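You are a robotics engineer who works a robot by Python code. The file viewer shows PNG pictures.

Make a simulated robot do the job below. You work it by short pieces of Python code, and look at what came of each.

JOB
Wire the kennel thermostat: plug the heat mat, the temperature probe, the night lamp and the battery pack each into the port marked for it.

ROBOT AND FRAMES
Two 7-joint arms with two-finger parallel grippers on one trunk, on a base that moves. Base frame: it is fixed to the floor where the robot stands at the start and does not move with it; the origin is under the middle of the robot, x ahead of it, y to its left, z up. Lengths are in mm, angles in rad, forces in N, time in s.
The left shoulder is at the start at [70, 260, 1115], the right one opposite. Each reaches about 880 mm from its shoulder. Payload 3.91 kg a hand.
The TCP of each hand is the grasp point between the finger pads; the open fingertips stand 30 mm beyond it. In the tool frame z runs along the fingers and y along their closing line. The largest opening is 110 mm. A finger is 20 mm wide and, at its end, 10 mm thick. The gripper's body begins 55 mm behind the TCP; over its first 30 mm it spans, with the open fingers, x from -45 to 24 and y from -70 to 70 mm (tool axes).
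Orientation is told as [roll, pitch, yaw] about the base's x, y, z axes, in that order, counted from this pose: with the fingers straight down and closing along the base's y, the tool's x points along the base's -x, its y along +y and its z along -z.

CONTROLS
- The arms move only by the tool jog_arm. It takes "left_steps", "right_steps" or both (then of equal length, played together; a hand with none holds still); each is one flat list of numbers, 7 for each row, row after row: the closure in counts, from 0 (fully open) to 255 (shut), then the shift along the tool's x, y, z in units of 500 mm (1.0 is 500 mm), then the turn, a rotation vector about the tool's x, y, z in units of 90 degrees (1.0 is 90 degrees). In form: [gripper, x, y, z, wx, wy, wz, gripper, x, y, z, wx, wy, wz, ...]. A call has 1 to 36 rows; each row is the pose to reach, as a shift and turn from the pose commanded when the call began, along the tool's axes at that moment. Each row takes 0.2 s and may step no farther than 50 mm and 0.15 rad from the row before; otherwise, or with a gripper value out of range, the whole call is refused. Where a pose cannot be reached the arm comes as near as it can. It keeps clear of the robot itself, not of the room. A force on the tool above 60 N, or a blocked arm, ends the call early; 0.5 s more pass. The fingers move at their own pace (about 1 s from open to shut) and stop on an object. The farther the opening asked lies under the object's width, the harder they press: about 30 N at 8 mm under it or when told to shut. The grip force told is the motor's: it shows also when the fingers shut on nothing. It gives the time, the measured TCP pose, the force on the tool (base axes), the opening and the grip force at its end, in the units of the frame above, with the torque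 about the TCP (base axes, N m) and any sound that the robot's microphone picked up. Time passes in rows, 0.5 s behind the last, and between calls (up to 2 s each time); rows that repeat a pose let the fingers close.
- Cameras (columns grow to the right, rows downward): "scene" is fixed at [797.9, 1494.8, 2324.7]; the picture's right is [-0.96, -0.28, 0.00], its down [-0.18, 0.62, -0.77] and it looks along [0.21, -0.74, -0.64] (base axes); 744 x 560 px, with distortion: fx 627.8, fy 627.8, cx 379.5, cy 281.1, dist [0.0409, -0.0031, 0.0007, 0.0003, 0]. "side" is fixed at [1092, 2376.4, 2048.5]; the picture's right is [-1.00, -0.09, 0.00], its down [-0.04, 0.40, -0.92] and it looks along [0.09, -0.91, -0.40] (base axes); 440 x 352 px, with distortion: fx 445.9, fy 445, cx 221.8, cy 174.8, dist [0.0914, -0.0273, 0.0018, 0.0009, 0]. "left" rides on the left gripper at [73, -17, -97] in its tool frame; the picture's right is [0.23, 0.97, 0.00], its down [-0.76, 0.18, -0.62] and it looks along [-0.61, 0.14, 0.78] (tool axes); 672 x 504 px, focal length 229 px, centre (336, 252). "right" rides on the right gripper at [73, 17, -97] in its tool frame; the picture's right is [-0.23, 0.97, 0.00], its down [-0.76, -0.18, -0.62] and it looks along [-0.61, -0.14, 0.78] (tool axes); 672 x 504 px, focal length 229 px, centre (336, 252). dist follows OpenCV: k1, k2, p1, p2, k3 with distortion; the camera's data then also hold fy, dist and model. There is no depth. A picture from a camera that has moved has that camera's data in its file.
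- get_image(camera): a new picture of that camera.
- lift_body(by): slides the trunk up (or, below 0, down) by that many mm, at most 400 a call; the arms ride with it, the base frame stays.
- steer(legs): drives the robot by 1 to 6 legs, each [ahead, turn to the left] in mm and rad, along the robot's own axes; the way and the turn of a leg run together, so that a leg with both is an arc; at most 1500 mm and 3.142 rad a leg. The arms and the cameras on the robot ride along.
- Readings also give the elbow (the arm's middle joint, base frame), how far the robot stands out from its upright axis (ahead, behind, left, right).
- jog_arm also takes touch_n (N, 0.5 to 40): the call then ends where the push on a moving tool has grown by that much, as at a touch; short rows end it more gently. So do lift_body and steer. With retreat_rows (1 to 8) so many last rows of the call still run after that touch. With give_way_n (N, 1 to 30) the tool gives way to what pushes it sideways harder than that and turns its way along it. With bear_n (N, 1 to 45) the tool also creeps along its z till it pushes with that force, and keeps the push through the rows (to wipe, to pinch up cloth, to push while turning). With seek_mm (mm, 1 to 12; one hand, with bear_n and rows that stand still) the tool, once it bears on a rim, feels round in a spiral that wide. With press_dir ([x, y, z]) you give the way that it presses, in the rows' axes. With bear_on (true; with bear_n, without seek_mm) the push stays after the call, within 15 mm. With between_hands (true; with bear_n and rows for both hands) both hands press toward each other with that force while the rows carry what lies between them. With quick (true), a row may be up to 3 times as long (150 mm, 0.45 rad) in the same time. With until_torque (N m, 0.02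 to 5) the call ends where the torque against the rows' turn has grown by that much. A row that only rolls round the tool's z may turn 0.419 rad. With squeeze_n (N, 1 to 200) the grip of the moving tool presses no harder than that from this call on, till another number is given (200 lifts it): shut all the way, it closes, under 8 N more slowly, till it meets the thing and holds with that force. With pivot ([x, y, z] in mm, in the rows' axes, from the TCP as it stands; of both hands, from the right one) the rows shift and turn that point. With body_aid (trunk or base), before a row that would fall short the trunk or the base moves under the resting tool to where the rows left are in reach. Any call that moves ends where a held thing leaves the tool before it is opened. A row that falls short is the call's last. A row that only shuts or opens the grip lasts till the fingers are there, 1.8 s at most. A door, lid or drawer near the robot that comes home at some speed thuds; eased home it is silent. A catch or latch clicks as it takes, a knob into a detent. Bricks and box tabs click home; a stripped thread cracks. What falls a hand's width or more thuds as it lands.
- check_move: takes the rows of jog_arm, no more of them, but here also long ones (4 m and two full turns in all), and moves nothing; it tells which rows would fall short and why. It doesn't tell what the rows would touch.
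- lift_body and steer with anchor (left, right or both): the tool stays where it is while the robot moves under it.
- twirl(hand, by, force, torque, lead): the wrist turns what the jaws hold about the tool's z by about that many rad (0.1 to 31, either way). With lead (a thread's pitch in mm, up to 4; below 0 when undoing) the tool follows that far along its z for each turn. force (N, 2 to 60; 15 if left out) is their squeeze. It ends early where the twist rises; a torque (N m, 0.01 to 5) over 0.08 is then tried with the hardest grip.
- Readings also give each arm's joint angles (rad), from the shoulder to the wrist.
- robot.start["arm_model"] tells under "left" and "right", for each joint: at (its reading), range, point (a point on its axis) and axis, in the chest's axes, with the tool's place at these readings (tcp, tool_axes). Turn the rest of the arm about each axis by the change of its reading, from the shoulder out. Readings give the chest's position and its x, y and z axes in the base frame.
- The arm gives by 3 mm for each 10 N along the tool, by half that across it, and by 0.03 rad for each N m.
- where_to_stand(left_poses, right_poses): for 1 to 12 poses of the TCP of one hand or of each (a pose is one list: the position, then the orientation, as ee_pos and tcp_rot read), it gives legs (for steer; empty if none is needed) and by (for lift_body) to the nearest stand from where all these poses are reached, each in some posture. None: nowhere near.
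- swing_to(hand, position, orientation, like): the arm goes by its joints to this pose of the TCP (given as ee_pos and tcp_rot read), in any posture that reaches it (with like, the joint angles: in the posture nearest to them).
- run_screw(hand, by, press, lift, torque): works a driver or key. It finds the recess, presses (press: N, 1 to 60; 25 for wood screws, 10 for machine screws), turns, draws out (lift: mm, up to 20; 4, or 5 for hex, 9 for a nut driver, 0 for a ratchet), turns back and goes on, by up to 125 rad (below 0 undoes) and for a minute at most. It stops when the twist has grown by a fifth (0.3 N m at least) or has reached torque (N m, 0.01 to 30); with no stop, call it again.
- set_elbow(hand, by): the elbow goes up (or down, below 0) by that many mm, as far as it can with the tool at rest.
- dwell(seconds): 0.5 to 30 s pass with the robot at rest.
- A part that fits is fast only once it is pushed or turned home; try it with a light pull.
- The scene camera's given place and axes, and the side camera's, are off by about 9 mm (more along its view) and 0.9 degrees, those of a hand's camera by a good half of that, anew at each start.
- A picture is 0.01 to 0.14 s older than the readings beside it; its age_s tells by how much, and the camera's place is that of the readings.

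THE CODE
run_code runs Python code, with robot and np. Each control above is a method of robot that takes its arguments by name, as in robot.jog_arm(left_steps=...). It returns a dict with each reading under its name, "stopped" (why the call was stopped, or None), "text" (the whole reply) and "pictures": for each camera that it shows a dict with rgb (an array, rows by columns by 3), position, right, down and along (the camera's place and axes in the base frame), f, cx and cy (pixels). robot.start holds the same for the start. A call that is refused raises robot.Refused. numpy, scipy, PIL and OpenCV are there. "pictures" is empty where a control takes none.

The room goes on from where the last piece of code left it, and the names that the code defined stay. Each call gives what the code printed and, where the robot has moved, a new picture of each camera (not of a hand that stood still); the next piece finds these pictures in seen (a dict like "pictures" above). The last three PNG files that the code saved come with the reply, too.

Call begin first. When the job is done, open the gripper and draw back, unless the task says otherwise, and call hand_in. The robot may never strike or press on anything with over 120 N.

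Request:
begin()

```text
The code runs in /workdir/runs/start0.
t: 0.0
left_ee_pos: [524.7, 61.2, 1125.5]
left_tcp_rot: [0.0, 0.0, 0.0]
left_contact_force: [0.3, 1.4, 0.4]
left_wrist_torque: [0.0, -0.01, 0.02]
left_grip_width: 110.1
left_gripper_force: 0.1
left_joint angles: [2.609, -0.084, -2.512, 1.538, -0.515, 1.061, -3.007]
left_elbow: [281.9, 211.4, 1425.7]
right_ee_pos: [384.0, -362.0, 1088.1]
right_tcp_rot: [-0.001, 0.0, -0.002]
right_contact_force: [-0.6, -0.1, -0.4]
right_wrist_torque: [-0.02, 0.0, 0.01]
right_grip_width: 109.9
right_gripper_force: 0.0
right_joint angles: [-0.225, 2.473, 0.469, 2.203, -1.021, 0.723, 2.745]
right_elbow: [163.6, -483.7, 1406.6]
trunk travel left (down, up): [-625.0, 315.0]
robot x, y, heading: [2.3, 3.9, -0.002]
stands out: [570.0, 284.0, 323.0, 563.0]
chest position: [1.2, 0.2, 1115.9]
chest axes: [[1.0, 0.0, -0.0001], [0.0, 1.0, 0.0002], [0.0001, -0.0002, 1.0]]
at 0 s; pictures: scene, right, left, side
```

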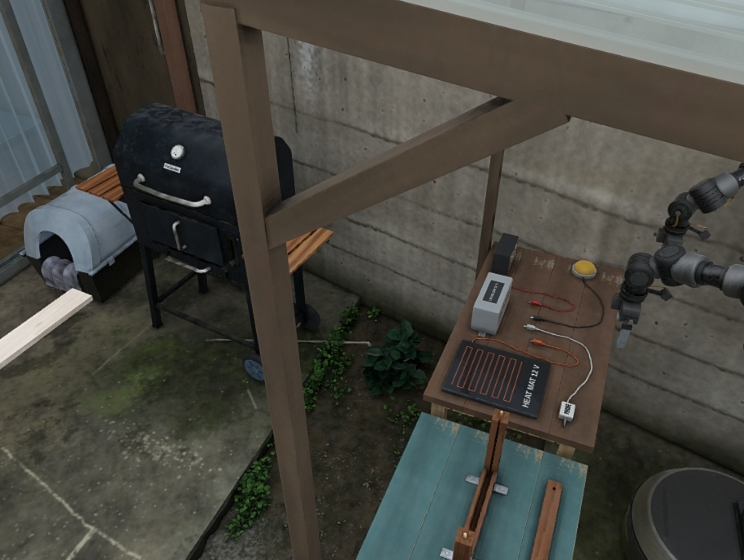

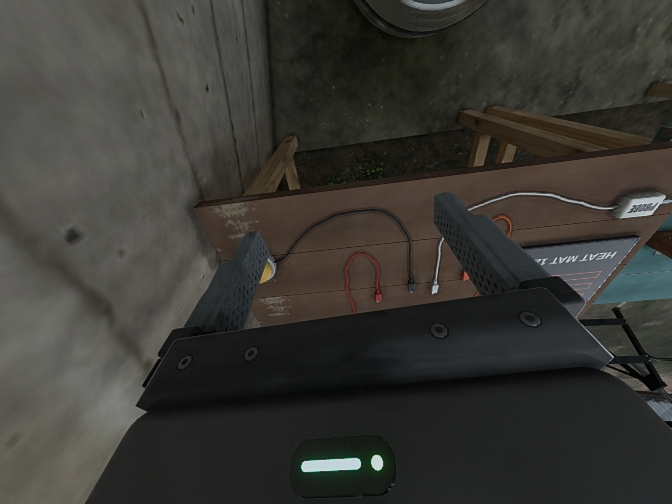

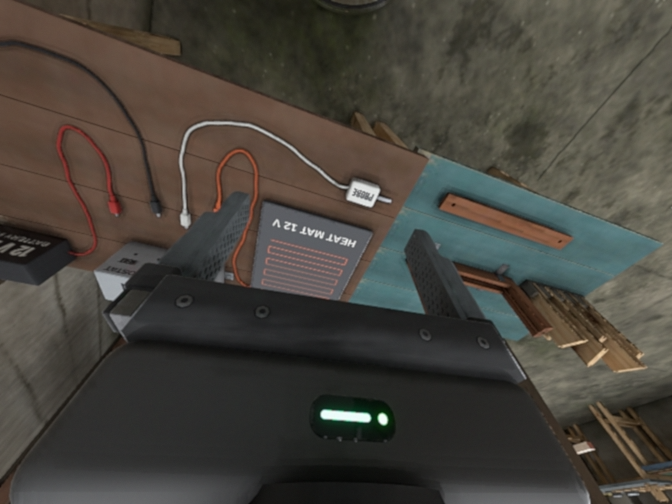

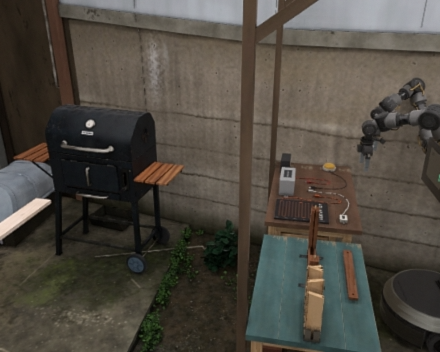

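```python
import numpy as np, cv2, json
from PIL import Image
s=robot.start
print(s.keys())
for k,v in s['pictures'].items():
    print(k,{a:(b if a!='rgb' else b.shape) for a,b in v.items()})
print(s['arm_model'])
def crop(p,box,sc,name):
    im=Image.fromarray(p['rgb'] if isinstance(p,dict) else p).crop(box)
    im=im.resize((int(im.width*sc),int(im.height*sc)),Image.BICUBIC); im.save(name)
crop(s['pictures']['scene'],(410,210,650,460),4,'a.png')
crop(s['pictures']['side'],(250,130,390,260),6,'b.png')
crop(s['pictures']['left'],(0,80,400,330),3,'c.png')
```

```text
dict_keys(['stopped', 'text', 't', 'left_ee_pos', 'left_tcp_rot', 'left_contact_force', 'left_wrist_torque', 'left_grip_width', 'left_gripper_force', 'left_joint angles', 'left_elbow', 'right_ee_pos', 'right_tcp_rot', 'right_contact_force', 'right_wrist_torque', 'right_grip_width', 'right_gripper_force', 'right_joint angles', 'right_elbow', 'trunk travel left (down, up)', 'robot x, y, heading', 'stands out', 'chest position', 'chest axes', 'pictures', 'arm_model'])
scene {'position': array([ 797.9, 1494.8, 2324.7]), 'right': array([-0.9607, -0.2777,  0.    ]), 'down': array([-0.1779,  0.6154, -0.7679]), 'along': array([ 0.2132, -0.7377, -0.6406]), 'f': 627.8, 'cx': 379.5, 'cy': 281.1, 'fy': 627.8, 'dist': array([ 0.0409, -0.0031,  0.0007,  0.0003,  0.    ]), 'model': 'radial', 'age_s': 0.052, 'rgb': (560, 744, 3)}
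right {'position': array([ 311. , -344.5, 1185.3]), 'right': array([ 0.2283,  0.9736, -0.0025]), 'down': array([ 0.7618, -0.177 ,  0.6232]), 'along': array([ 0.6063, -0.1442, -0.782 ]), 'f': 229.1, 'cx': 336.0, 'cy': 252.0, 'age_s': 0.029, 'rgb': (504, 672, 3)}
left {'position': array([ 449.6,   44.9, 1224.4]), 'right': array([-2.260e-01,  9.741e-01,  1.000e-04]), 'down': array([0.7619, 0.1767, 0.6231]), 'along': array([ 0.607 ,  0.1409, -0.7821]), 'f': 229.1, 'cx': 336.0, 'cy': 252.0, 'age_s': 0.03, 'rgb': (504, 672, 3)}
side {'position': array([1092. , 2376.4, 2048.5]), 'right': array([-0.9956, -0.0933,  0.    ]), 'down': array([-0.0375,  0.4005, -0.9155]), 'along': array([ 0.0854, -0.9115, -0.4022]), 'f': 445.9, 'cx': 221.8, 'cy': 174.8, 'fy': 445.0, 'dist': array([ 0.0914, -0.0273,  0.0018,  0.0009,  0.    ]), 'model': 'radial', 'age_s': 0.024, 'rgb': (352, 440, 3)}
{'left': {'at': [2.60909, -0.08465, -2.51101, 1.53764, -0.51574, 1.06151, -3.0079], 'range': [[-1.15192, 2.96706], [-0.40143, 2.56563], [-2.56563, 2.56563], [0.03491, 2.51327], [-1.46608, 1.46608], [-2.00713, 2.00713], [-3.00197, 3.00197]], 'point': [[69.8, 188.0, 0.1], [69.8, 260.3, 0.0], [127.3, 250.8, 97.5], [282.0, 210.2, 310.9], [456.4, 71.3, 239.6], [523.5, 62.2, 201.8], [523.5, 62.2, 146.8]], 'axis': [[0.0, -1.0, 0.0002], [-0.8616, 0.0001, 0.5075], [-0.5057, 0.0844, -0.8586], [0.5426, 0.8048, -0.2405], [-0.4831, 0.0648, -0.8732], [0.1332, 0.9911, -0.0002], [-0.0002, 0.0002, 1.0]], 'slides': [False, False, False, False, False, False, False], 'tcp': [523.6, 62.2, 11.8], 'tool_axes': [[-1.0, 0.0, -0.0002], [0.0, 1.0, -0.0002], [0.0002, -0.0002, -1.0]]}, 'right': {'at': [-0.22532, 2.47313, 0.47037, 2.20226, -1.02189, 0.72239, 2.74505], 'range': [[-1.15192, 2.96706], [-0.40143, 2.56563], [-2.56563, 2.56563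], [0.03491, 2.51327], [-1.46608, 1.46608], [-2.00713, 2.00713], [-3.00197, 3.00197]], 'point': [[69.8, -187.6, 0.1], [69.8, -260.0, 0.1], [89.7, -330.3, 87.0], [165.0, -483.4, 292.0], [337.0, -340.9, 221.6], [384.3, -360.8, 163.5], [384.3, -360.8, 108.5]], 'axis': [[0.0, -1.0, 0.0002], [-0.9748, 0.0, 0.2233], [0.1752, -0.6196, 0.7651], [-0.3184, 0.6997, 0.6396], [0.6914, -0.2902, 0.6616], [0.3871, 0.922, -0.0001], [0.0005, -0.0004, -1.0]], 'slides': [False, False, False, False, False, False, False], 'tcp': [384.4, -360.8, -26.5], 'tool_axes': [[-1.0, 0.001, -0.0005], [0.001, 1.0, -0.0004], [0.0005, -0.0004, -1.0]]}}
at 0 s; pictures: a.png, b.png, c.png
```

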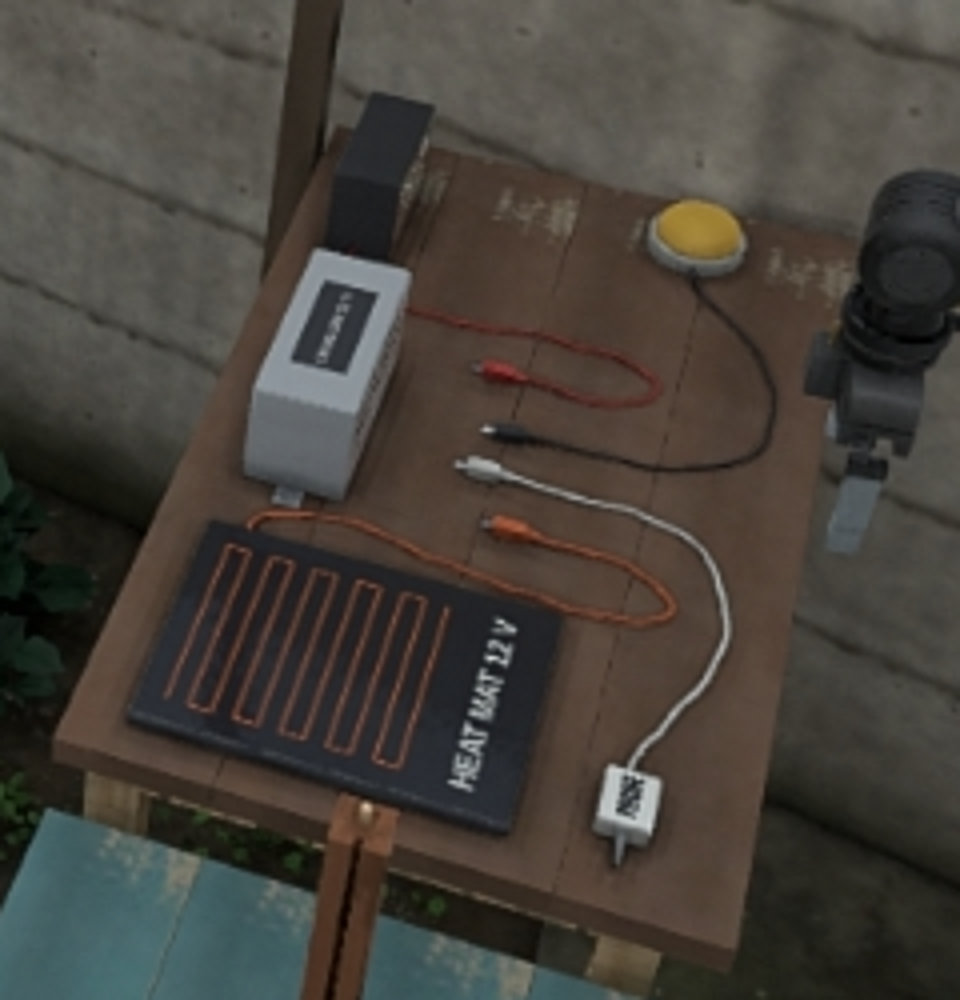

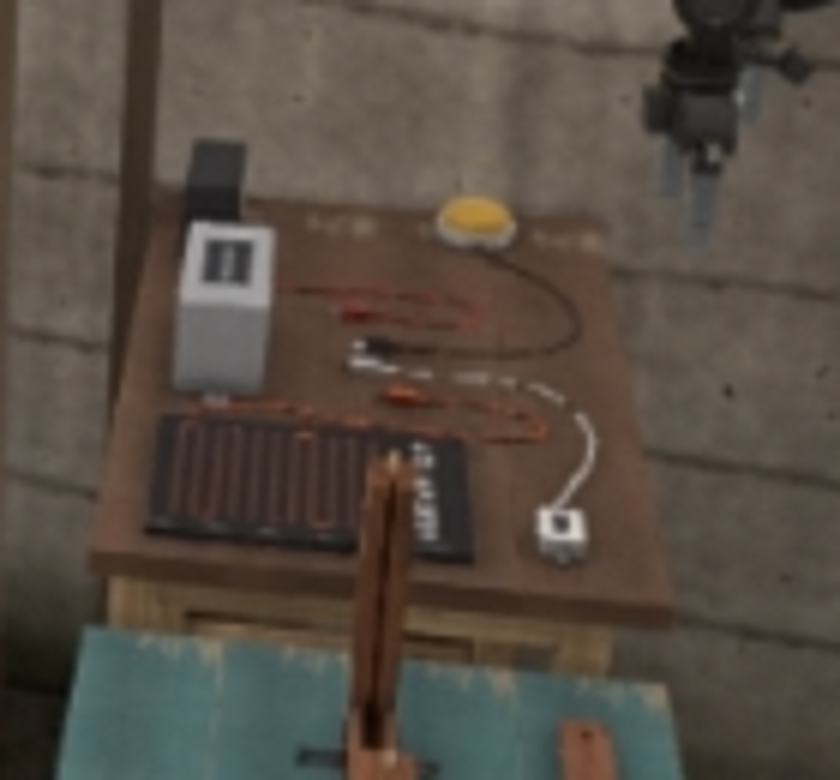

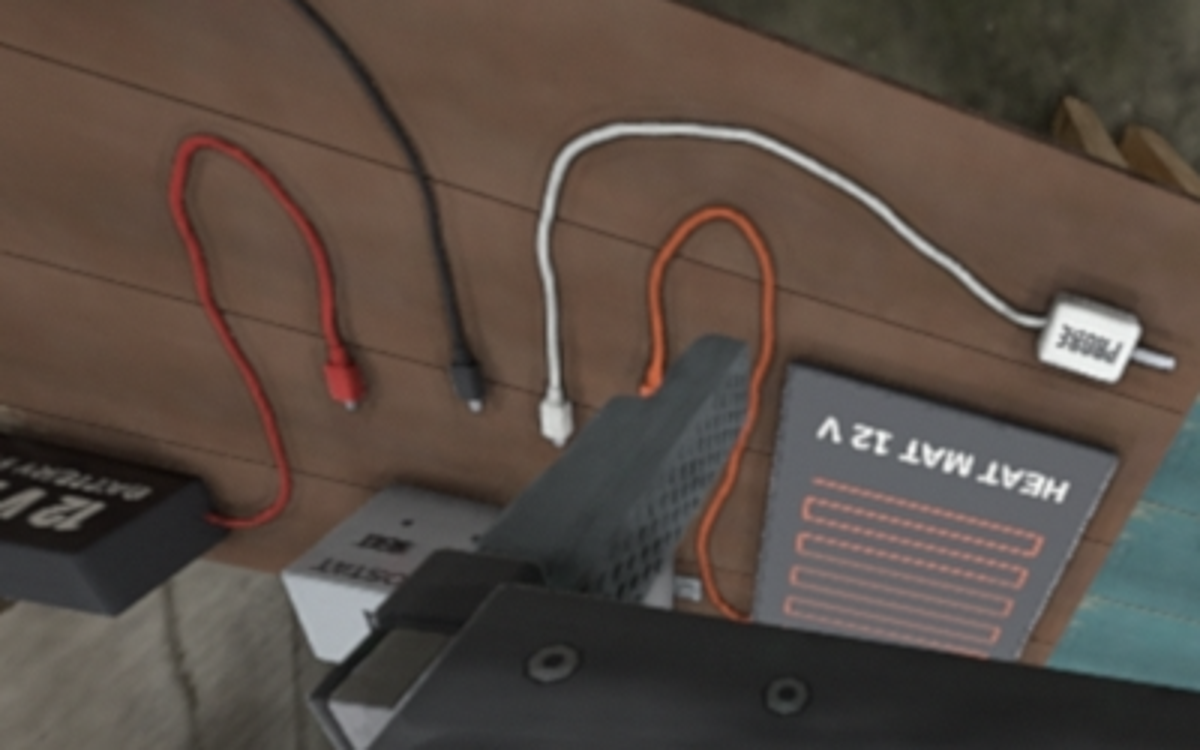

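```python
from scipy.spatial.transform import Rotation as Rot
R0=np.diag([-1.,1,-1])
def rpy2R(r): return Rot.from_euler('xyz',r).as_matrix()@R0
def R2rpy(R): return Rot.from_matrix(R@R0.T).as_euler('xyz')
def ray(p,u,v):
    if 'dist' in p and p['dist'] is not None:
        K=np.array([[p['f'],0,p['cx']],[0,p.get('fy',p['f']),p['cy']],[0,0,1]])
        x,y=cv2.undistortPoints(np.array([[[u,v]]],float),K,np.array(p['dist'],float))[0,0]
    else:
        x,y=(u-p['cx'])/p['f'],(v-p['cy'])/p['f']
    d=x*np.array(p['right'])+y*np.array(p['down'])+np.array(p['along'])
    return np.array(p['position'],float),d/np.linalg.norm(d)
def tri(obs):
    A=np.zeros((3,3));b=np.zeros(3);rs=[]
    for p,u,v in obs:
        o,d=ray(p,u,v);M=np.eye(3)-np.outer(d,d);A+=M;b+=M@o;rs.append((o,M))
    X=np.linalg.solve(A,b)
    return X.round(1),[round(float(np.linalg.norm(M@(X-o))),1) for o,M in rs]
def onz(p,u,v,z):
    o,d=ray(p,u,v);return (o+d*(z-o[2])/d[2]).round(1)
def proj(p,X):
    d=np.array(X,float)-p['position'];z=d@p['along']
    return np.array([p['cx']+p['f']*(d@p['right'])/z,p['cy']+p['f']*(d@p['down'])/z])
P=s['pictures'];S,L,Rr,Sd=P['scene'],P['left'],P['right'],P['side']
sc=lambda u,v:(S,410+u/4,210+v/4)
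lf=lambda u,v:(L,u/3,80+v/3)
print('red',tri([sc(500,372),lf(345,385),(Rr,378,297)]))
print('black',tri([sc(512,433),lf(467,382),(Rr,412,287)]))
print('white',tri([sc(484,468),lf(555,418),(Rr,434,289)]))
print('probe',tri([sc(630,795),lf(1090,342),(Rr,640,207)]))
print('box top corner',tri([sc(410,270),lf(283,575)]))
print('box bot', onz(*lf(392,485),800))
for z in (780,800,820):print(z,onz(*sc(345,500),z),onz(*sc(245,473),z),onz(*sc(505,528),z),onz(*sc(738,950),z),onz(*sc(55,738),z),onz(*sc(335,128),z))
```

```text
red (array([ 746.7, -329.4,  807.9]), [31.8, 13.9, 20.2])
black (array([ 729.2, -249.9,  806.7]), [31.3, 12.8, 19.3])
white (array([ 748.5, -199.5,  804.7]), [31.1, 11.6, 19.9])
probe (array([611.6, 147.2, 805.5]), [26.6, 12.8, 14.4])
box top corner (array([ 823.2, -303.7,  913.4]), [14.9, 14.9])
box bot [ 855.6 -342.7  800. ]
780 [ 840.9 -115.8  780. ] [ 929.9 -124.9  780. ] [ 704.8 -120.2  780. ] [504.7 265.7 780. ] [1023.   213.3  780. ] [ 927.4 -658.6  780. ]
800 [840.3 -95.  800. ] [ 928.2 -103.9  800. ] [706.  -99.3 800. ] [508.5 281.6 800. ] [1020.1  229.9  800. ] [ 925.8 -630.7  800. ]
820 [839.8 -74.1 820. ] [926.4 -83.  820. ] [707.2 -78.4 820. ] [512.3 297.5 820. ] [1017.2  246.5  820. ] [ 924.1 -602.9  820. ]
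at 0 s; pictures: none, as the robot has not moved
```

```python
print('table edge',onz(Rr,195,207,800),onz(Rr,660,150,800),onz(L,430,160,800))
print('legs floor',onz(Rr,295,137,0),onz(Rr,465,112,0),onz(Rr,490,108,0),'base',onz(Rr,420,38,0),onz(Rr,420,38,100),onz(Rr,420,38,200))
print('wall floor',onz(Rr,272,130,0),onz(Rr,266,10,0))
print(tri([lf(345,385),(Rr,378,297)]),tri([lf(467,382),(Rr,412,287)]),tri([lf(555,418),(Rr,434,289)]),tri([lf(1090,342),(Rr,640,207)]))
last=dict(s)
CMD={h:(np.array(s[h+'_ee_pos'],float),rpy2R(s[h+'_tcp_rot'])) for h in('left','right')}
GR={'left':0,'right':0}
def pose(h): return np.array(last[h+'_ee_pos'],float),rpy2R(last[h+'_tcp_rot'])
def upd(r):
    global last
    last=dict(last);last.update(r);return r
def mkrows(h,wps,g,step=35,rstep=0.11,base=None,minrows=1):
    p0,Ra=base if base is not None else pose(h)
    rows=[];pp,Rp=p0,Ra
    for p1,R1 in wps:
        p1=np.array(p1,float);rv=Rot.from_matrix(Rp.T@R1).as_rotvec()
        n=int(max(minrows,np.ceil(np.linalg.norm(p1-pp)/step),np.ceil(np.linalg.norm(rv)/rstep)))
        for i in range(1,n+1):
            t=i/n;p=pp+(p1-pp)*t;R=Rp@Rot.from_rotvec(rv*t).as_matrix()
            rows.append([g,*(Ra.T@(p-p0)/500),*(Rot.from_matrix(Ra.T@R).as_rotvec()/(np.pi/2))])
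        pp,Rp=p1,R1
    return rows
def flat(rows): return [float(x) for r in rows for x in r]
def show(r,h):
    print('stop:',r['stopped'],'| t',r['t'],'pos',r[h+'_ee_pos'],'rot',r[h+'_tcp_rot'],'F',r[h+'_contact_force'],'T',r[h+'_wrist_torque'],'w',r[h+'_grip_width'],'gf',r[h+'_gripper_force'],'elbow',r[h+'_elbow'])
def go(h,p,rpy=None,g=None,step=35,rstep=0.11,hold=0,verbose=True,**kw):
    if g is None:g=GR[h]
    GR[h]=g
    R=pose(h)[1] if rpy is None else (rpy2R(rpy) if np.ndim(rpy)==1 else rpy)
    rows=mkrows(h,[(p,R)],g,step,rstep);rows+= [rows[-1]]*hold
    r=upd(robot.jog_arm(**{h+'_steps':flat(rows)},**kw))
    if verbose:show(r,h)
    return r
def chk(h,p,rpy):
    rows=mkrows(h,[(p,rpy2R(rpy))],GR[h],60,0.2)
    print(robot.check_move(**{h+'_steps':flat(rows)})['text'])
chk('right',[650,-230,960],[0,-0.6,0])
chk('right',[830,-200,840],[0,-0.45,0])
chk('right',[740,-200,815],[0,-0.45,0])
print(robot.where_to_stand(right_poses=[[830,-130,840,0,-.45,0],[830,-300,840,0,-.45,0],[700,-130,815,0,-.45,0],[740,-330,815,0,-.45,0]])['text'])
```

```text
table edge [ 445.9 -646.9  800. ] [524.9 130.9 800. ] [535.2 238.  800. ]
legs floor [ 509.3 -593.2    0. ] [585.2 176.9   0. ] [594.3 282.2   0. ] base [292.3 -16.2   0. ] [293.8 -43.9 100. ] [295.4 -71.6 200. ]
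wall floor [ 456.7 -687.3    0. ] [  90.2 -554.2   -0. ]
(array([ 768. , -344.3,  805. ]), [1.7, 1.7]) (array([ 745.2, -261. ,  808.4]), [2.3, 2.3]) (array([ 763.3, -209.4,  807.8]), [3.5, 3.5]) (array([619.1, 136.9, 815.7]), [1.1, 1.1])
right hand would fall short: row 6 (row 6: joint 1, 2 at its end (1 is at the shoulder); short by 28.0 mm and 0.052 rad; another posture of the arm reaches the last pose; with body_aid the robot looks for a place from which the rows are in reach)
right hand would fall short: row 5, 6, 7, 8, 9 (row 5: joint 1, 2 at its end (1 is at the shoulder); short by 26.0 mm and 0.017 rad; another posture of the arm reaches the last pose; with body_aid the robot looks for a place from which the rows are in reach)
right hand would fall short: row 5, 6, 7, 8 (row 5: joint 1, 2 at its end (1 is at the shoulder); short by 16.0 mm and 0.017 rad; another posture of the arm reaches the last pose; with body_aid the robot looks for a place from which the rows are in reach)
legs: [[150.0, 0.0]]
by: 0.0
at 0 s; pictures: scene, side
```

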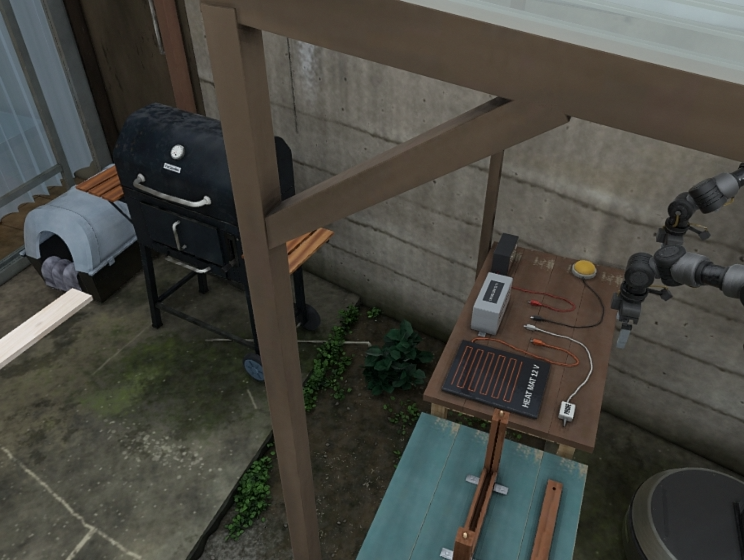

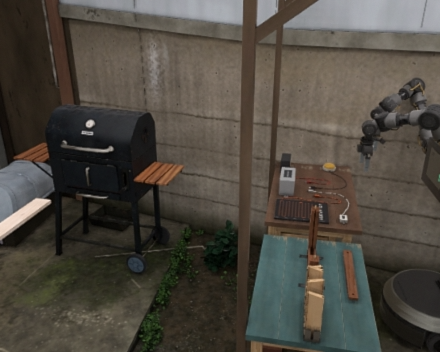

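```python
for uv in [(305,268),(360,300),(430,340),(610,405),(680,440),(740,470)]: print(uv,onz(S,*uv,0))
for uv in [(130,232),(200,242),(260,252),(370,268),(400,272)]: print(uv,onz(Sd,*uv,0))
crop(S,(540,300,744,560),4,'a.png'); crop(Rr,(150,0,450,260),3,'b.png'); crop(Sd,(240,40,440,352),3,'c.png')
AM=s['arm_model']
def fk(h,q,chest=None,full=False):
    m=AM[h];R=np.eye(3);t=np.zeros(3);pts=[]
    for i in range(7):
        a=np.array(m['axis'][i]);a=a/np.linalg.norm(a);p=np.array(m['point'][i])
        pts.append(R@p+t)
        Ri=Rot.from_rotvec(a*(q[i]-m['at'][i])).as_matrix()
        t=t+R@(p-Ri@p);R=R@Ri
    c=np.array(last['chest position']) if chest is None else np.array(chest)
    P_=R@np.array(m['tcp'])+t+c;RR=R@np.array(m['tool_axes']).T
    return (P_,RR,np.array(pts)+c) if full else (P_,RR)
from scipy.optimize import least_squares
def ik(h,p,R,q0,chest=None,w=0.02):
    rg=np.array(AM[h]['range']);mid=rg.mean(1);hw=(rg[:,1]-rg[:,0])/2
    def f(q):
        P_,RR=fk(h,q,chest)
        return np.r_[(P_-p)/10,Rot.from_matrix(RR.T@R).as_rotvec()*30,w*20*((q-mid)/hw)**3]
    r=least_squares(f,np.clip(q0,rg[:,0]+.01,rg[:,1]-.01),bounds=(rg[:,0],rg[:,1]))
    return r.x,np.linalg.norm(r.fun[:6]),np.min(np.minimum(r.x-rg[:,0],rg[:,1]-r.x))
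rng=np.random.default_rng(0)
def iks(h,p,rpy,chest=None,n=25):
    rg=np.array(AM[h]['range']);out=[]
    for i in range(n):
        q,e,m=ik(h,np.array(p,float),rpy2R(rpy),rng.uniform(rg[:,0],rg[:,1]),chest)
        if e<0.3 and not any(np.abs(q-o[0]).max()<0.2 for o in out): out.append((q,e,m))
    for q,e,m in out: print(q.round(2),round(e,2),round(m,2),'elbow',fk(h,q,chest,True)[2][3].round())
    return out
for ch in ([0,0,1115],[130,0,1115],[130,0,1215]):
    print(ch);iks('right',[830,-230,840],[0,-.45,-0.1],ch)
```

```text
(305, 268) [ 2029.4 -1176.1     0. ]
(360, 300) [1630.4 -993.9    0. ]
(430, 340) [1187.1 -796.5    0. ]
(610, 405) [ 293.2 -616.7    0. ]
(680, 440) [   0.6 -502.5    0. ]
(740, 470) [-225.1 -414.4    0. ]
(130, 232) [2214.8 -942.9    0. ]
(200, 242) [1578.7 -835.2    0. ]
(260, 252) [1070.1 -732.3    0. ]
(370, 268) [ 231.  -602.8    0. ]
(400, 272) [  19.9 -576.7    0. ]
[0, 0, 1115]
[ 1.24 -0.02 -0.14  0.39 -0.11 -1.19  0.3 ] 0.02 0.36 elbow [ 438. -249. 1023.]
[130, 0, 1115]
[ 1.59  0.42 -1.73  1.29 -1.16 -0.31  2.5 ] 0.01 0.3 elbow [ 557. -388. 1117.]
[ 0.76  0.04 -0.26  1.43  0.42 -1.75 -0.08] 0.0 0.26 elbow [ 483. -266.  863.]
[130, 0, 1215]
[ 1.23  0.41 -1.33  1.12 -1.12 -0.61  2.16] 0.01 0.34 elbow [ 541. -382. 1101.]
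[ 0.72  0.11 -0.14  1.21 -0.82 -1.43  1.  ] 0.0 0.51 elbow [ 472. -298.  953.]
[ 1.68 -0.4   2.45  1.27  0.49 -0.03 -2.47] 0.02 0.0 elbow [ 556. -130. 1229.]
at 0 s; pictures: a.png, b.png, c.png
```

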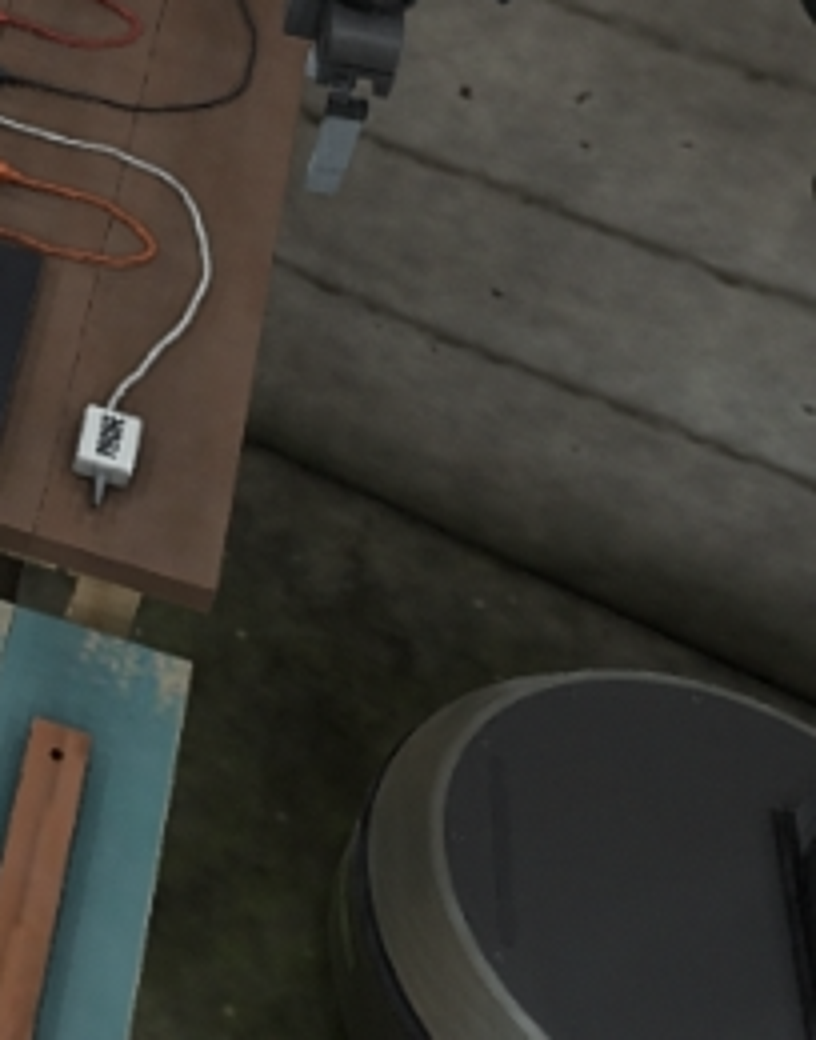

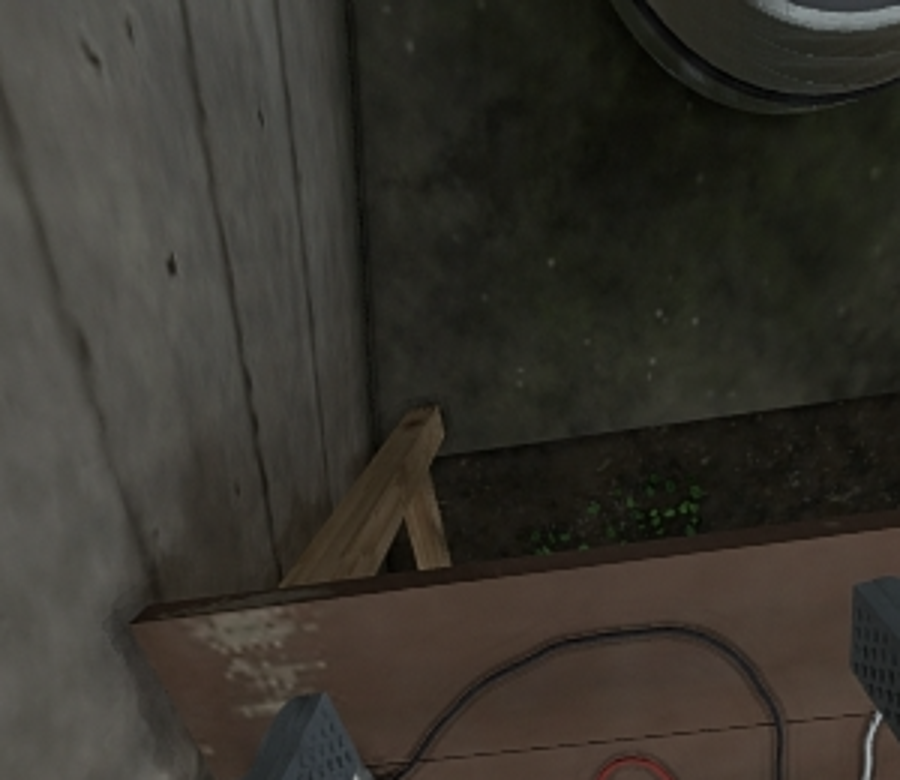

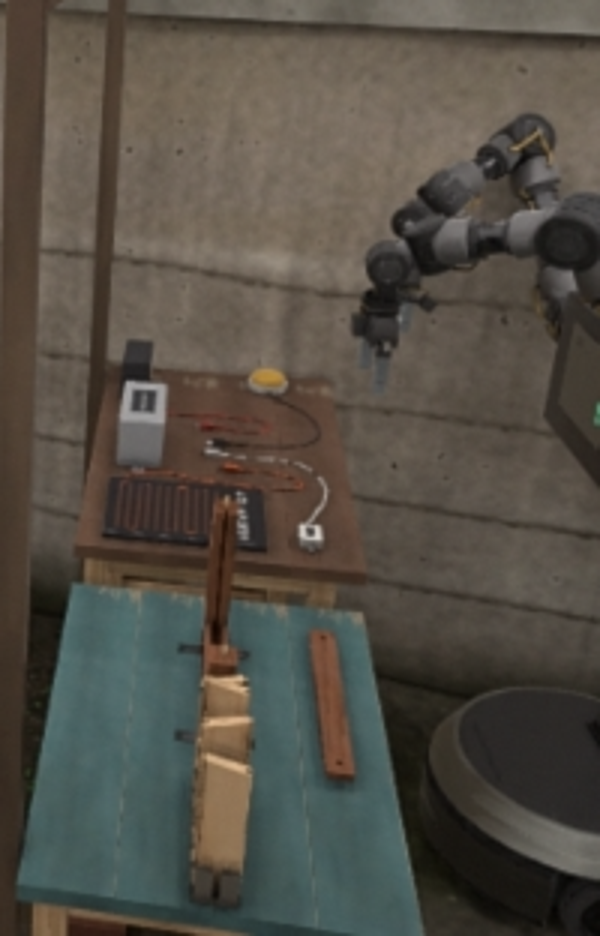

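```python
print('frame on teal table',tri([(S,502,412),(Sd,315,206)]))
q0=np.array(last['right_joint angles'])
o=iks('right',[480,-260,1000],[0,-.45,0],[0,0,1115],n=20)
for q,e,m in o:
    print('---',q.round(2))
    for t in np.linspace(0,1,9):
        P_,RR,pts=fk('right',q0+(q-q0)*t,[0,0,1115],True)
        print(round(t,2),'tcp',P_.round(),'elbow',pts[3].round(),'wrist',pts[5].round())
```

```text
frame on teal table (array([ 801. ,  412. , 1028.8]), [20.9, 20.9])
at 0 s; pictures: none, as the robot has not moved
```

```python
def iks(h,p,rpy,chest=None,n=20,pr=True):
    rg=np.array(AM[h]['range']);out=[]
    for i in range(n):
        q,e,m=ik(h,np.array(p,float),rpy2R(rpy),rng.uniform(rg[:,0],rg[:,1]),chest,w=0.02)
        if e<0.3 and not any(np.abs(q-o[0]).max()<0.2 for o in out): out.append((q,e,m))
    if pr:
      for q,e,m in out: print(q.round(2),round(e,2),round(m,2),'elbow',fk(h,q,chest,True)[2][3].round())
    return out
for p,r in [([560,-230,1000],[0,-.45,0]),([560,-230,900],[0,-.45,0]),([600,-230,1000],[0,-.3,0]),([600,-230,815],[0,-.45,0]),([600,-230,715],[0,-.45,0]),([520,-230,850],[0,-.6,0])]:
    print(p,r);iks('right',p,r,[0,0,1115],n=25)
```

```text
[560, -230, 1000] [0, -0.45, 0]
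[ 2.18  0.56 -2.03  2.02 -1.18 -0.03  2.99] 0.01 0.02 elbow [ 352. -438. 1296.]
[-0.99  2.57  1.17  2.01 -1.22 -0.04  2.98] 0.04 0.0 elbow [ 355. -442. 1287.]
[560, -230, 900] [0, -0.45, 0]
[ 1.92  0.58 -2.    2.02 -1.16 -0.28  2.98] 0.01 0.03 elbow [ 386. -443. 1218.]
[600, -230, 1000] [0, -0.3, 0]
[ 2.14  0.48 -2.05  1.71 -1.19  0.19  2.78] 0.01 0.22 elbow [ 371. -410. 1291.]
[600, -230, 815] [0, -0.45, 0]
[ 0.52  0.12 -0.3   1.84  0.42 -1.9  -0.1 ] 0.01 0.11 elbow [ 282. -295.  802.]
[ 1.61  0.58 -1.84  1.78 -1.14 -0.43  2.73] 0.01 0.28 elbow [ 403. -442. 1120.]
[600, -230, 715] [0, -0.45, 0]
[ 1.23  0.59 -1.56  1.61 -1.1  -0.65  2.43] 0.01 0.37 elbow [ 383. -443. 1004.]
[ 0.38  0.04 -0.24  1.68  0.49 -1.61 -0.25] 0.0 0.4 elbow [ 237. -266.  774.]
[520, -230, 850] [0, -0.6, 0]
[ 0.42  0.33 -0.51  2.24  0.52 -1.97  0.08] 0.01 0.04 elbow [ 244. -368.  795.]
at 0 s; pictures: none, as the robot has not moved
```

```python
q=np.array([2.14,0.48,-2.05,1.71,-1.19,0.19,2.78])
for t in np.linspace(0,1,11):
    P_,RR,pts=fk('right',q0+(q-q0)*t,[0,0,1115],True)
    print(round(t,2),'tcp',P_.round(),'elbow',pts[3].round(),'wrist',pts[5].round())
```

```text
0.0 tcp [ 384. -361. 1088.] elbow [ 165. -483. 1407.] wrist [ 384. -361. 1278.]
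0.1 tcp [ 379. -433. 1092.] elbow [  97. -544. 1365.] wrist [ 351. -458. 1279.]
0.2 tcp [ 373. -480. 1067.] elbow [  55. -592. 1299.] wrist [ 323. -532. 1243.]
0.3 tcp [ 382. -494. 1023.] elbow [  47. -624. 1222.] wrist [ 319. -571. 1184.]
0.4 tcp [ 408. -473.  976.] elbow [  74. -638. 1151.] wrist [ 344. -574. 1124.]
0.5 tcp [ 445. -423.  941.] elbow [ 129. -635. 1100.] wrist [ 390. -541. 1079.]
0.6 tcp [ 483. -357.  924.] elbow [ 201. -615. 1080.] wrist [ 444. -483. 1061.]
0.7 tcp [ 515. -292.  922.] elbow [ 274. -579. 1095.] wrist [ 491. -411. 1068.]
0.8 tcp [ 541. -243.  931.] elbow [ 334. -532. 1141.] wrist [ 523. -338. 1095.]
0.9 tcp [ 568. -222.  953.] elbow [ 368. -474. 1211.] wrist [ 539. -276. 1134.]
1.0 tcp [ 600. -230. 1000.] elbow [ 371. -410. 1291.] wrist [ 544. -231. 1182.]
at 0 s; pictures: none, as the robot has not moved
```

```python
r=upd(robot.lift_body(by=120));print(r['stopped'],r['chest position'])
r=upd(robot.steer(legs=[[0,0.12],[130,0],[0,0.5]]));print(r['text'])
```

```text
None [0.4, -0.5, 1233.1]
t: 6.0
left_ee_pos: [518.4, 369.7, 1246.0]
left_tcp_rot: [0.0, 0.001, 0.62]
left_contact_force: [-0.5, -0.3, 0.4]
left_wrist_torque: [0.01, -0.05, -0.01]
left_grip_width: 110.1
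left_gripper_force: 0.0
left_joint angles: [2.609, -0.086, -2.512, 1.538, -0.515, 1.061, -3.007]
left_elbow: [236.8, 350.8, 1546.3]
right_ee_pos: [651.4, -55.1, 1208.4]
right_tcp_rot: [0.0, -0.002, 0.621]
right_contact_force: [0.7, 0.1, 0.0]
right_wrist_torque: [0.0, 0.0, -0.01]
right_grip_width: 109.9
right_gripper_force: 0.1
right_joint angles: [-0.225, 2.475, 0.469, 2.201, -1.021, 0.723, 2.745]
right_elbow: [543.4, -281.2, 1527.3]
trunk travel left (down, up): [-745.0, 195.0]
robot x, y, heading: [125.9, 15.4, 0.619]
stands out: [570.0, 284.0, 323.0, 563.0]
chest position: [127.9, 15.4, 1234.7]
chest axes: [[0.8137, 0.5812, 0.0001], [-0.5812, 0.8137, 0.0005], [0.0003, -0.0004, 1.0]]
at 6 s; pictures: scene, right, left, side
```

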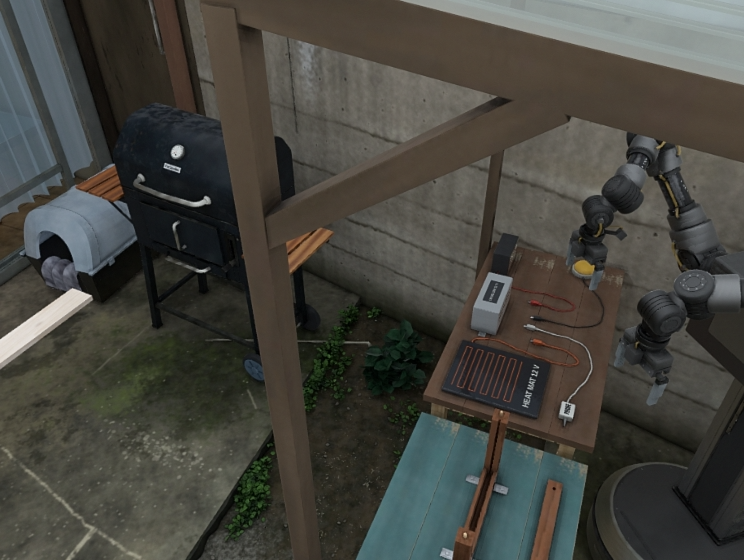

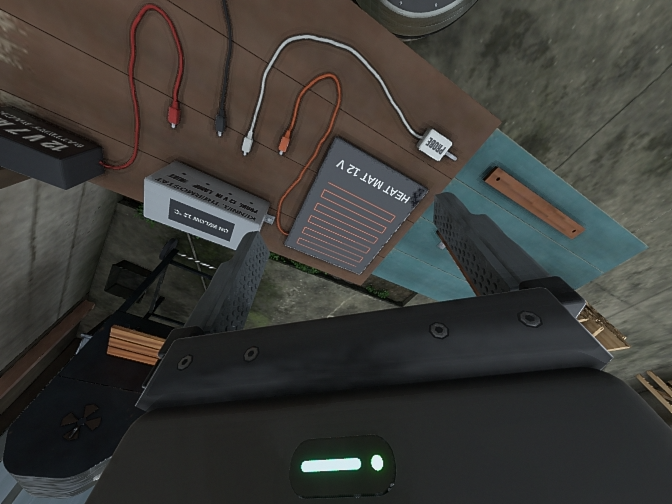

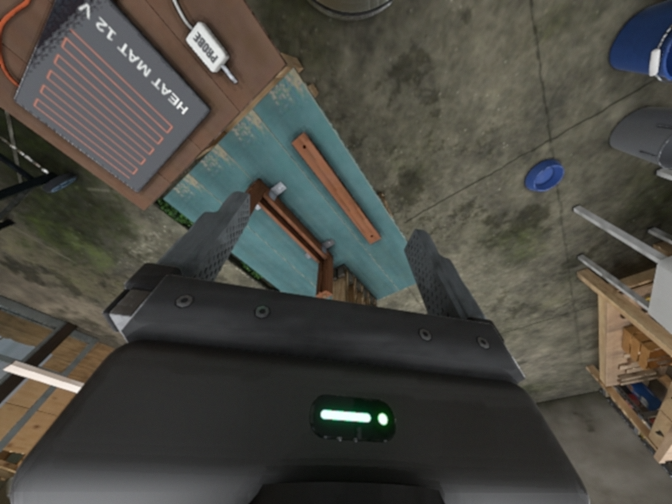

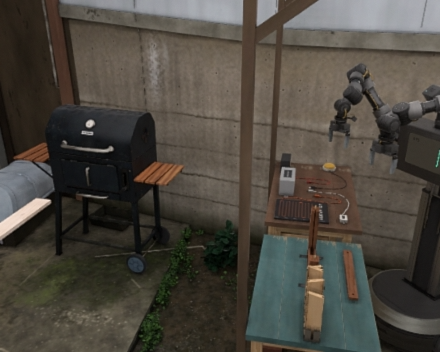

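```python
V1=seen['right']
hd=0.619;c,s_=np.cos(hd),np.sin(hd)
p=[127.9+600*c+260*s_,15.4+600*s_-260*c,1125]
print(p)
r=upd(robot.swing_to(hand='right',position=p,orientation=[0,-0.3,hd],like=[2.14,0.48,-2.05,1.71,-1.19,0.19,2.78]));print(r['text'])
crop(V1,(120,90,320,260),5,'a.png')
```

```text
[np.float64(767.4329087138932), np.float64(151.7732329746099), 1125]
t: 11.2
left_ee_pos: [518.1, 369.6, 1246.6]
left_tcp_rot: [0.0, 0.001, 0.62]
left_contact_force: [-0.3, 0.9, 0.6]
left_wrist_torque: [0.04, -0.01, 0.03]
left_grip_width: 110.1
left_gripper_force: 0.0
left_joint angles: [2.609, -0.086, -2.513, 1.536, -0.513, 1.063, -3.007]
left_elbow: [236.8, 350.8, 1546.3]
right_ee_pos: [767.3, 152.0, 1124.7]
right_tcp_rot: [0.005, -0.301, 0.62]
right_contact_force: [0.4, -0.1, -0.1]
right_wrist_torque: [-0.01, 0.01, -0.01]
right_grip_width: 109.9
right_gripper_force: 0.1
right_joint angles: [2.152, 0.55, -2.051, 1.717, -1.206, 0.192, 2.716]
right_elbow: [675.1, -129.2, 1408.7]
trunk travel left (down, up): [-745.0, 195.0]
robot x, y, heading: [125.9, 15.4, 0.619]
stands out: [625.0, 284.0, 323.0, 514.0]
chest position: [128.7, 16.5, 1234.7]
chest axes: [[0.8138, 0.5812, -0.0004], [-0.5812, 0.8138, 0.0002], [0.0005, 0.0, 1.0]]
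at 11 s; pictures: scene, right, side, a.png
```

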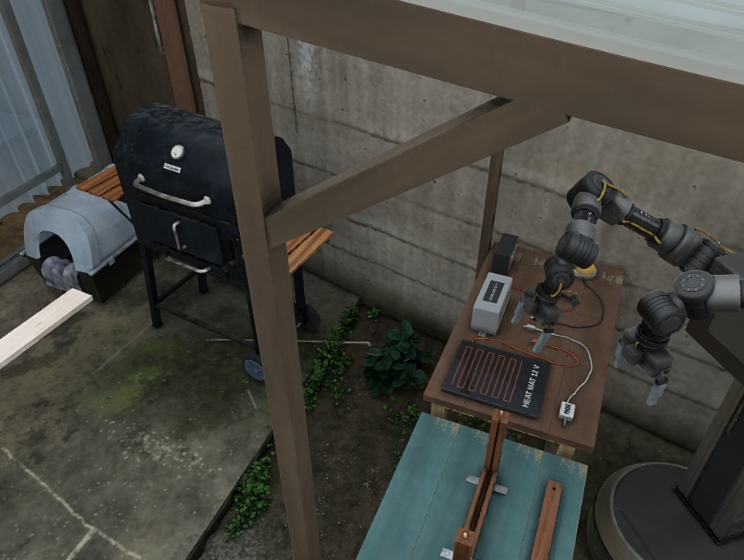

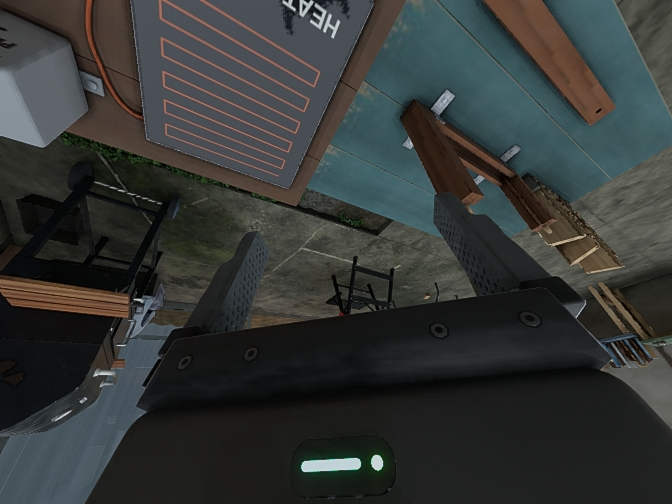

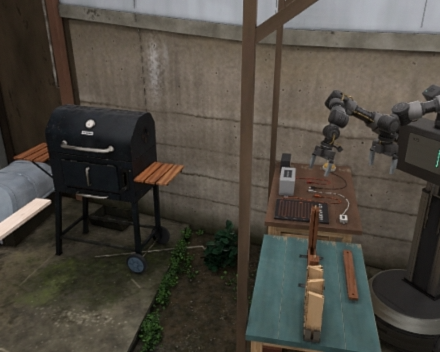

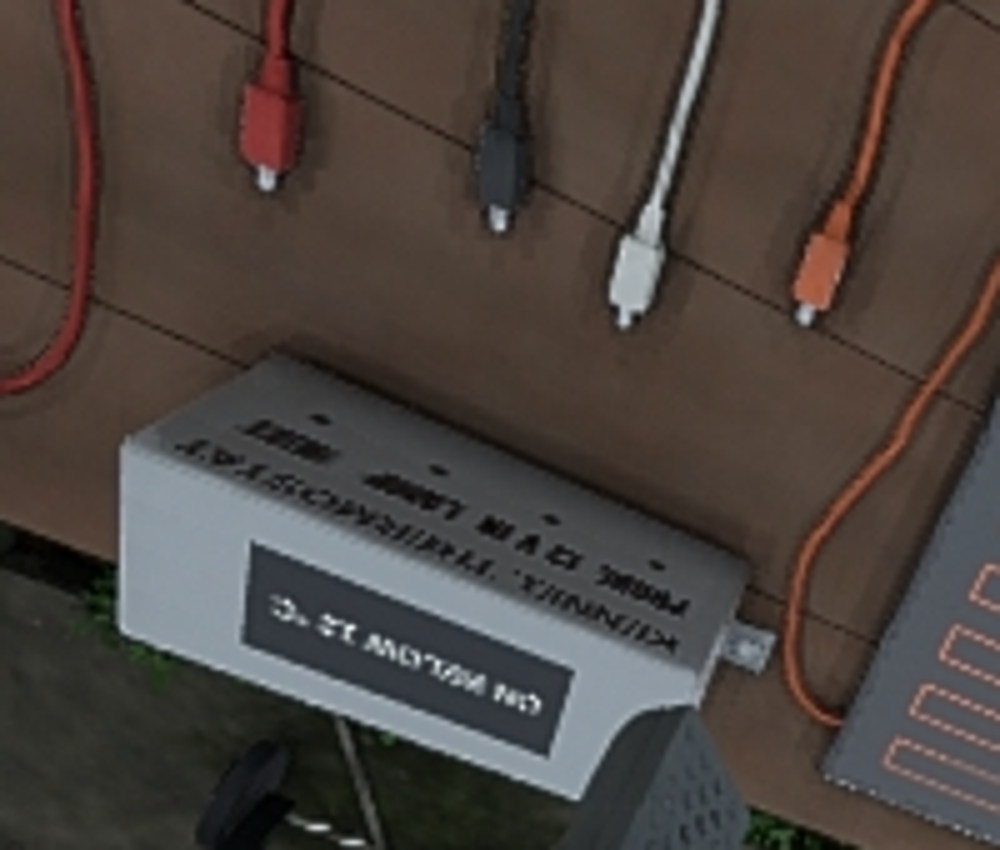

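```python
r=upd(robot.steer(legs=[[0,-0.619]]));show(r,'right');print(r['robot x, y, heading'],r['chest position'])
r=go('right',[720,-240,980],[0,-0.3,-0.1]);print(r['right_joint angles'])
r=upd(robot.lift_body(by=-40));show(r,'right')
V2=robot.get_image(camera='right')['pictures']['right']
def big(p,name='a.png',box=(100,0,570,330),sc=3,rot=True):
    im=Image.fromarray(p['rgb']).crop(box);im=im.resize((int(im.width*sc),int(im.height*sc)),Image.BICUBIC)
    im.save(name)
big(V2)
```

```text
stop: None | t 13.7 pos [730.0, -239.3, 1124.9] rot [0.004, -0.299, 0.005] F [-0.9, -0.3, 0.1] T [0.0, 0.01, 0.01] w 109.9 gf 0.1 elbow [493.9, -415.0, 1409.0]
[125.6, 16.3, 0.009] [130.0, 15.1, 1233.7]
stop: None | t 15.2 pos [720.9, -239.9, 980.9] rot [0.002, -0.303, -0.098] F [-0.1, -0.3, -0.9] T [0.0, 0.01, -0.02] w 109.9 gf 0.1 elbow [528.8, -420.4, 1318.8]
[1.864, 0.56, -2.072, 1.77, -1.107, -0.113, 2.862]
stop: None | t 16.3 pos [721.4, -239.4, 941.3] rot [0.0, -0.303, -0.096] F [0.4, -0.6, 0.1] T [0.02, -0.03, 0.02] w 109.9 gf 0.1 elbow [529.1, -419.5, 1275.5]
at 16 s; pictures: scene, right, left, side, a.png
```

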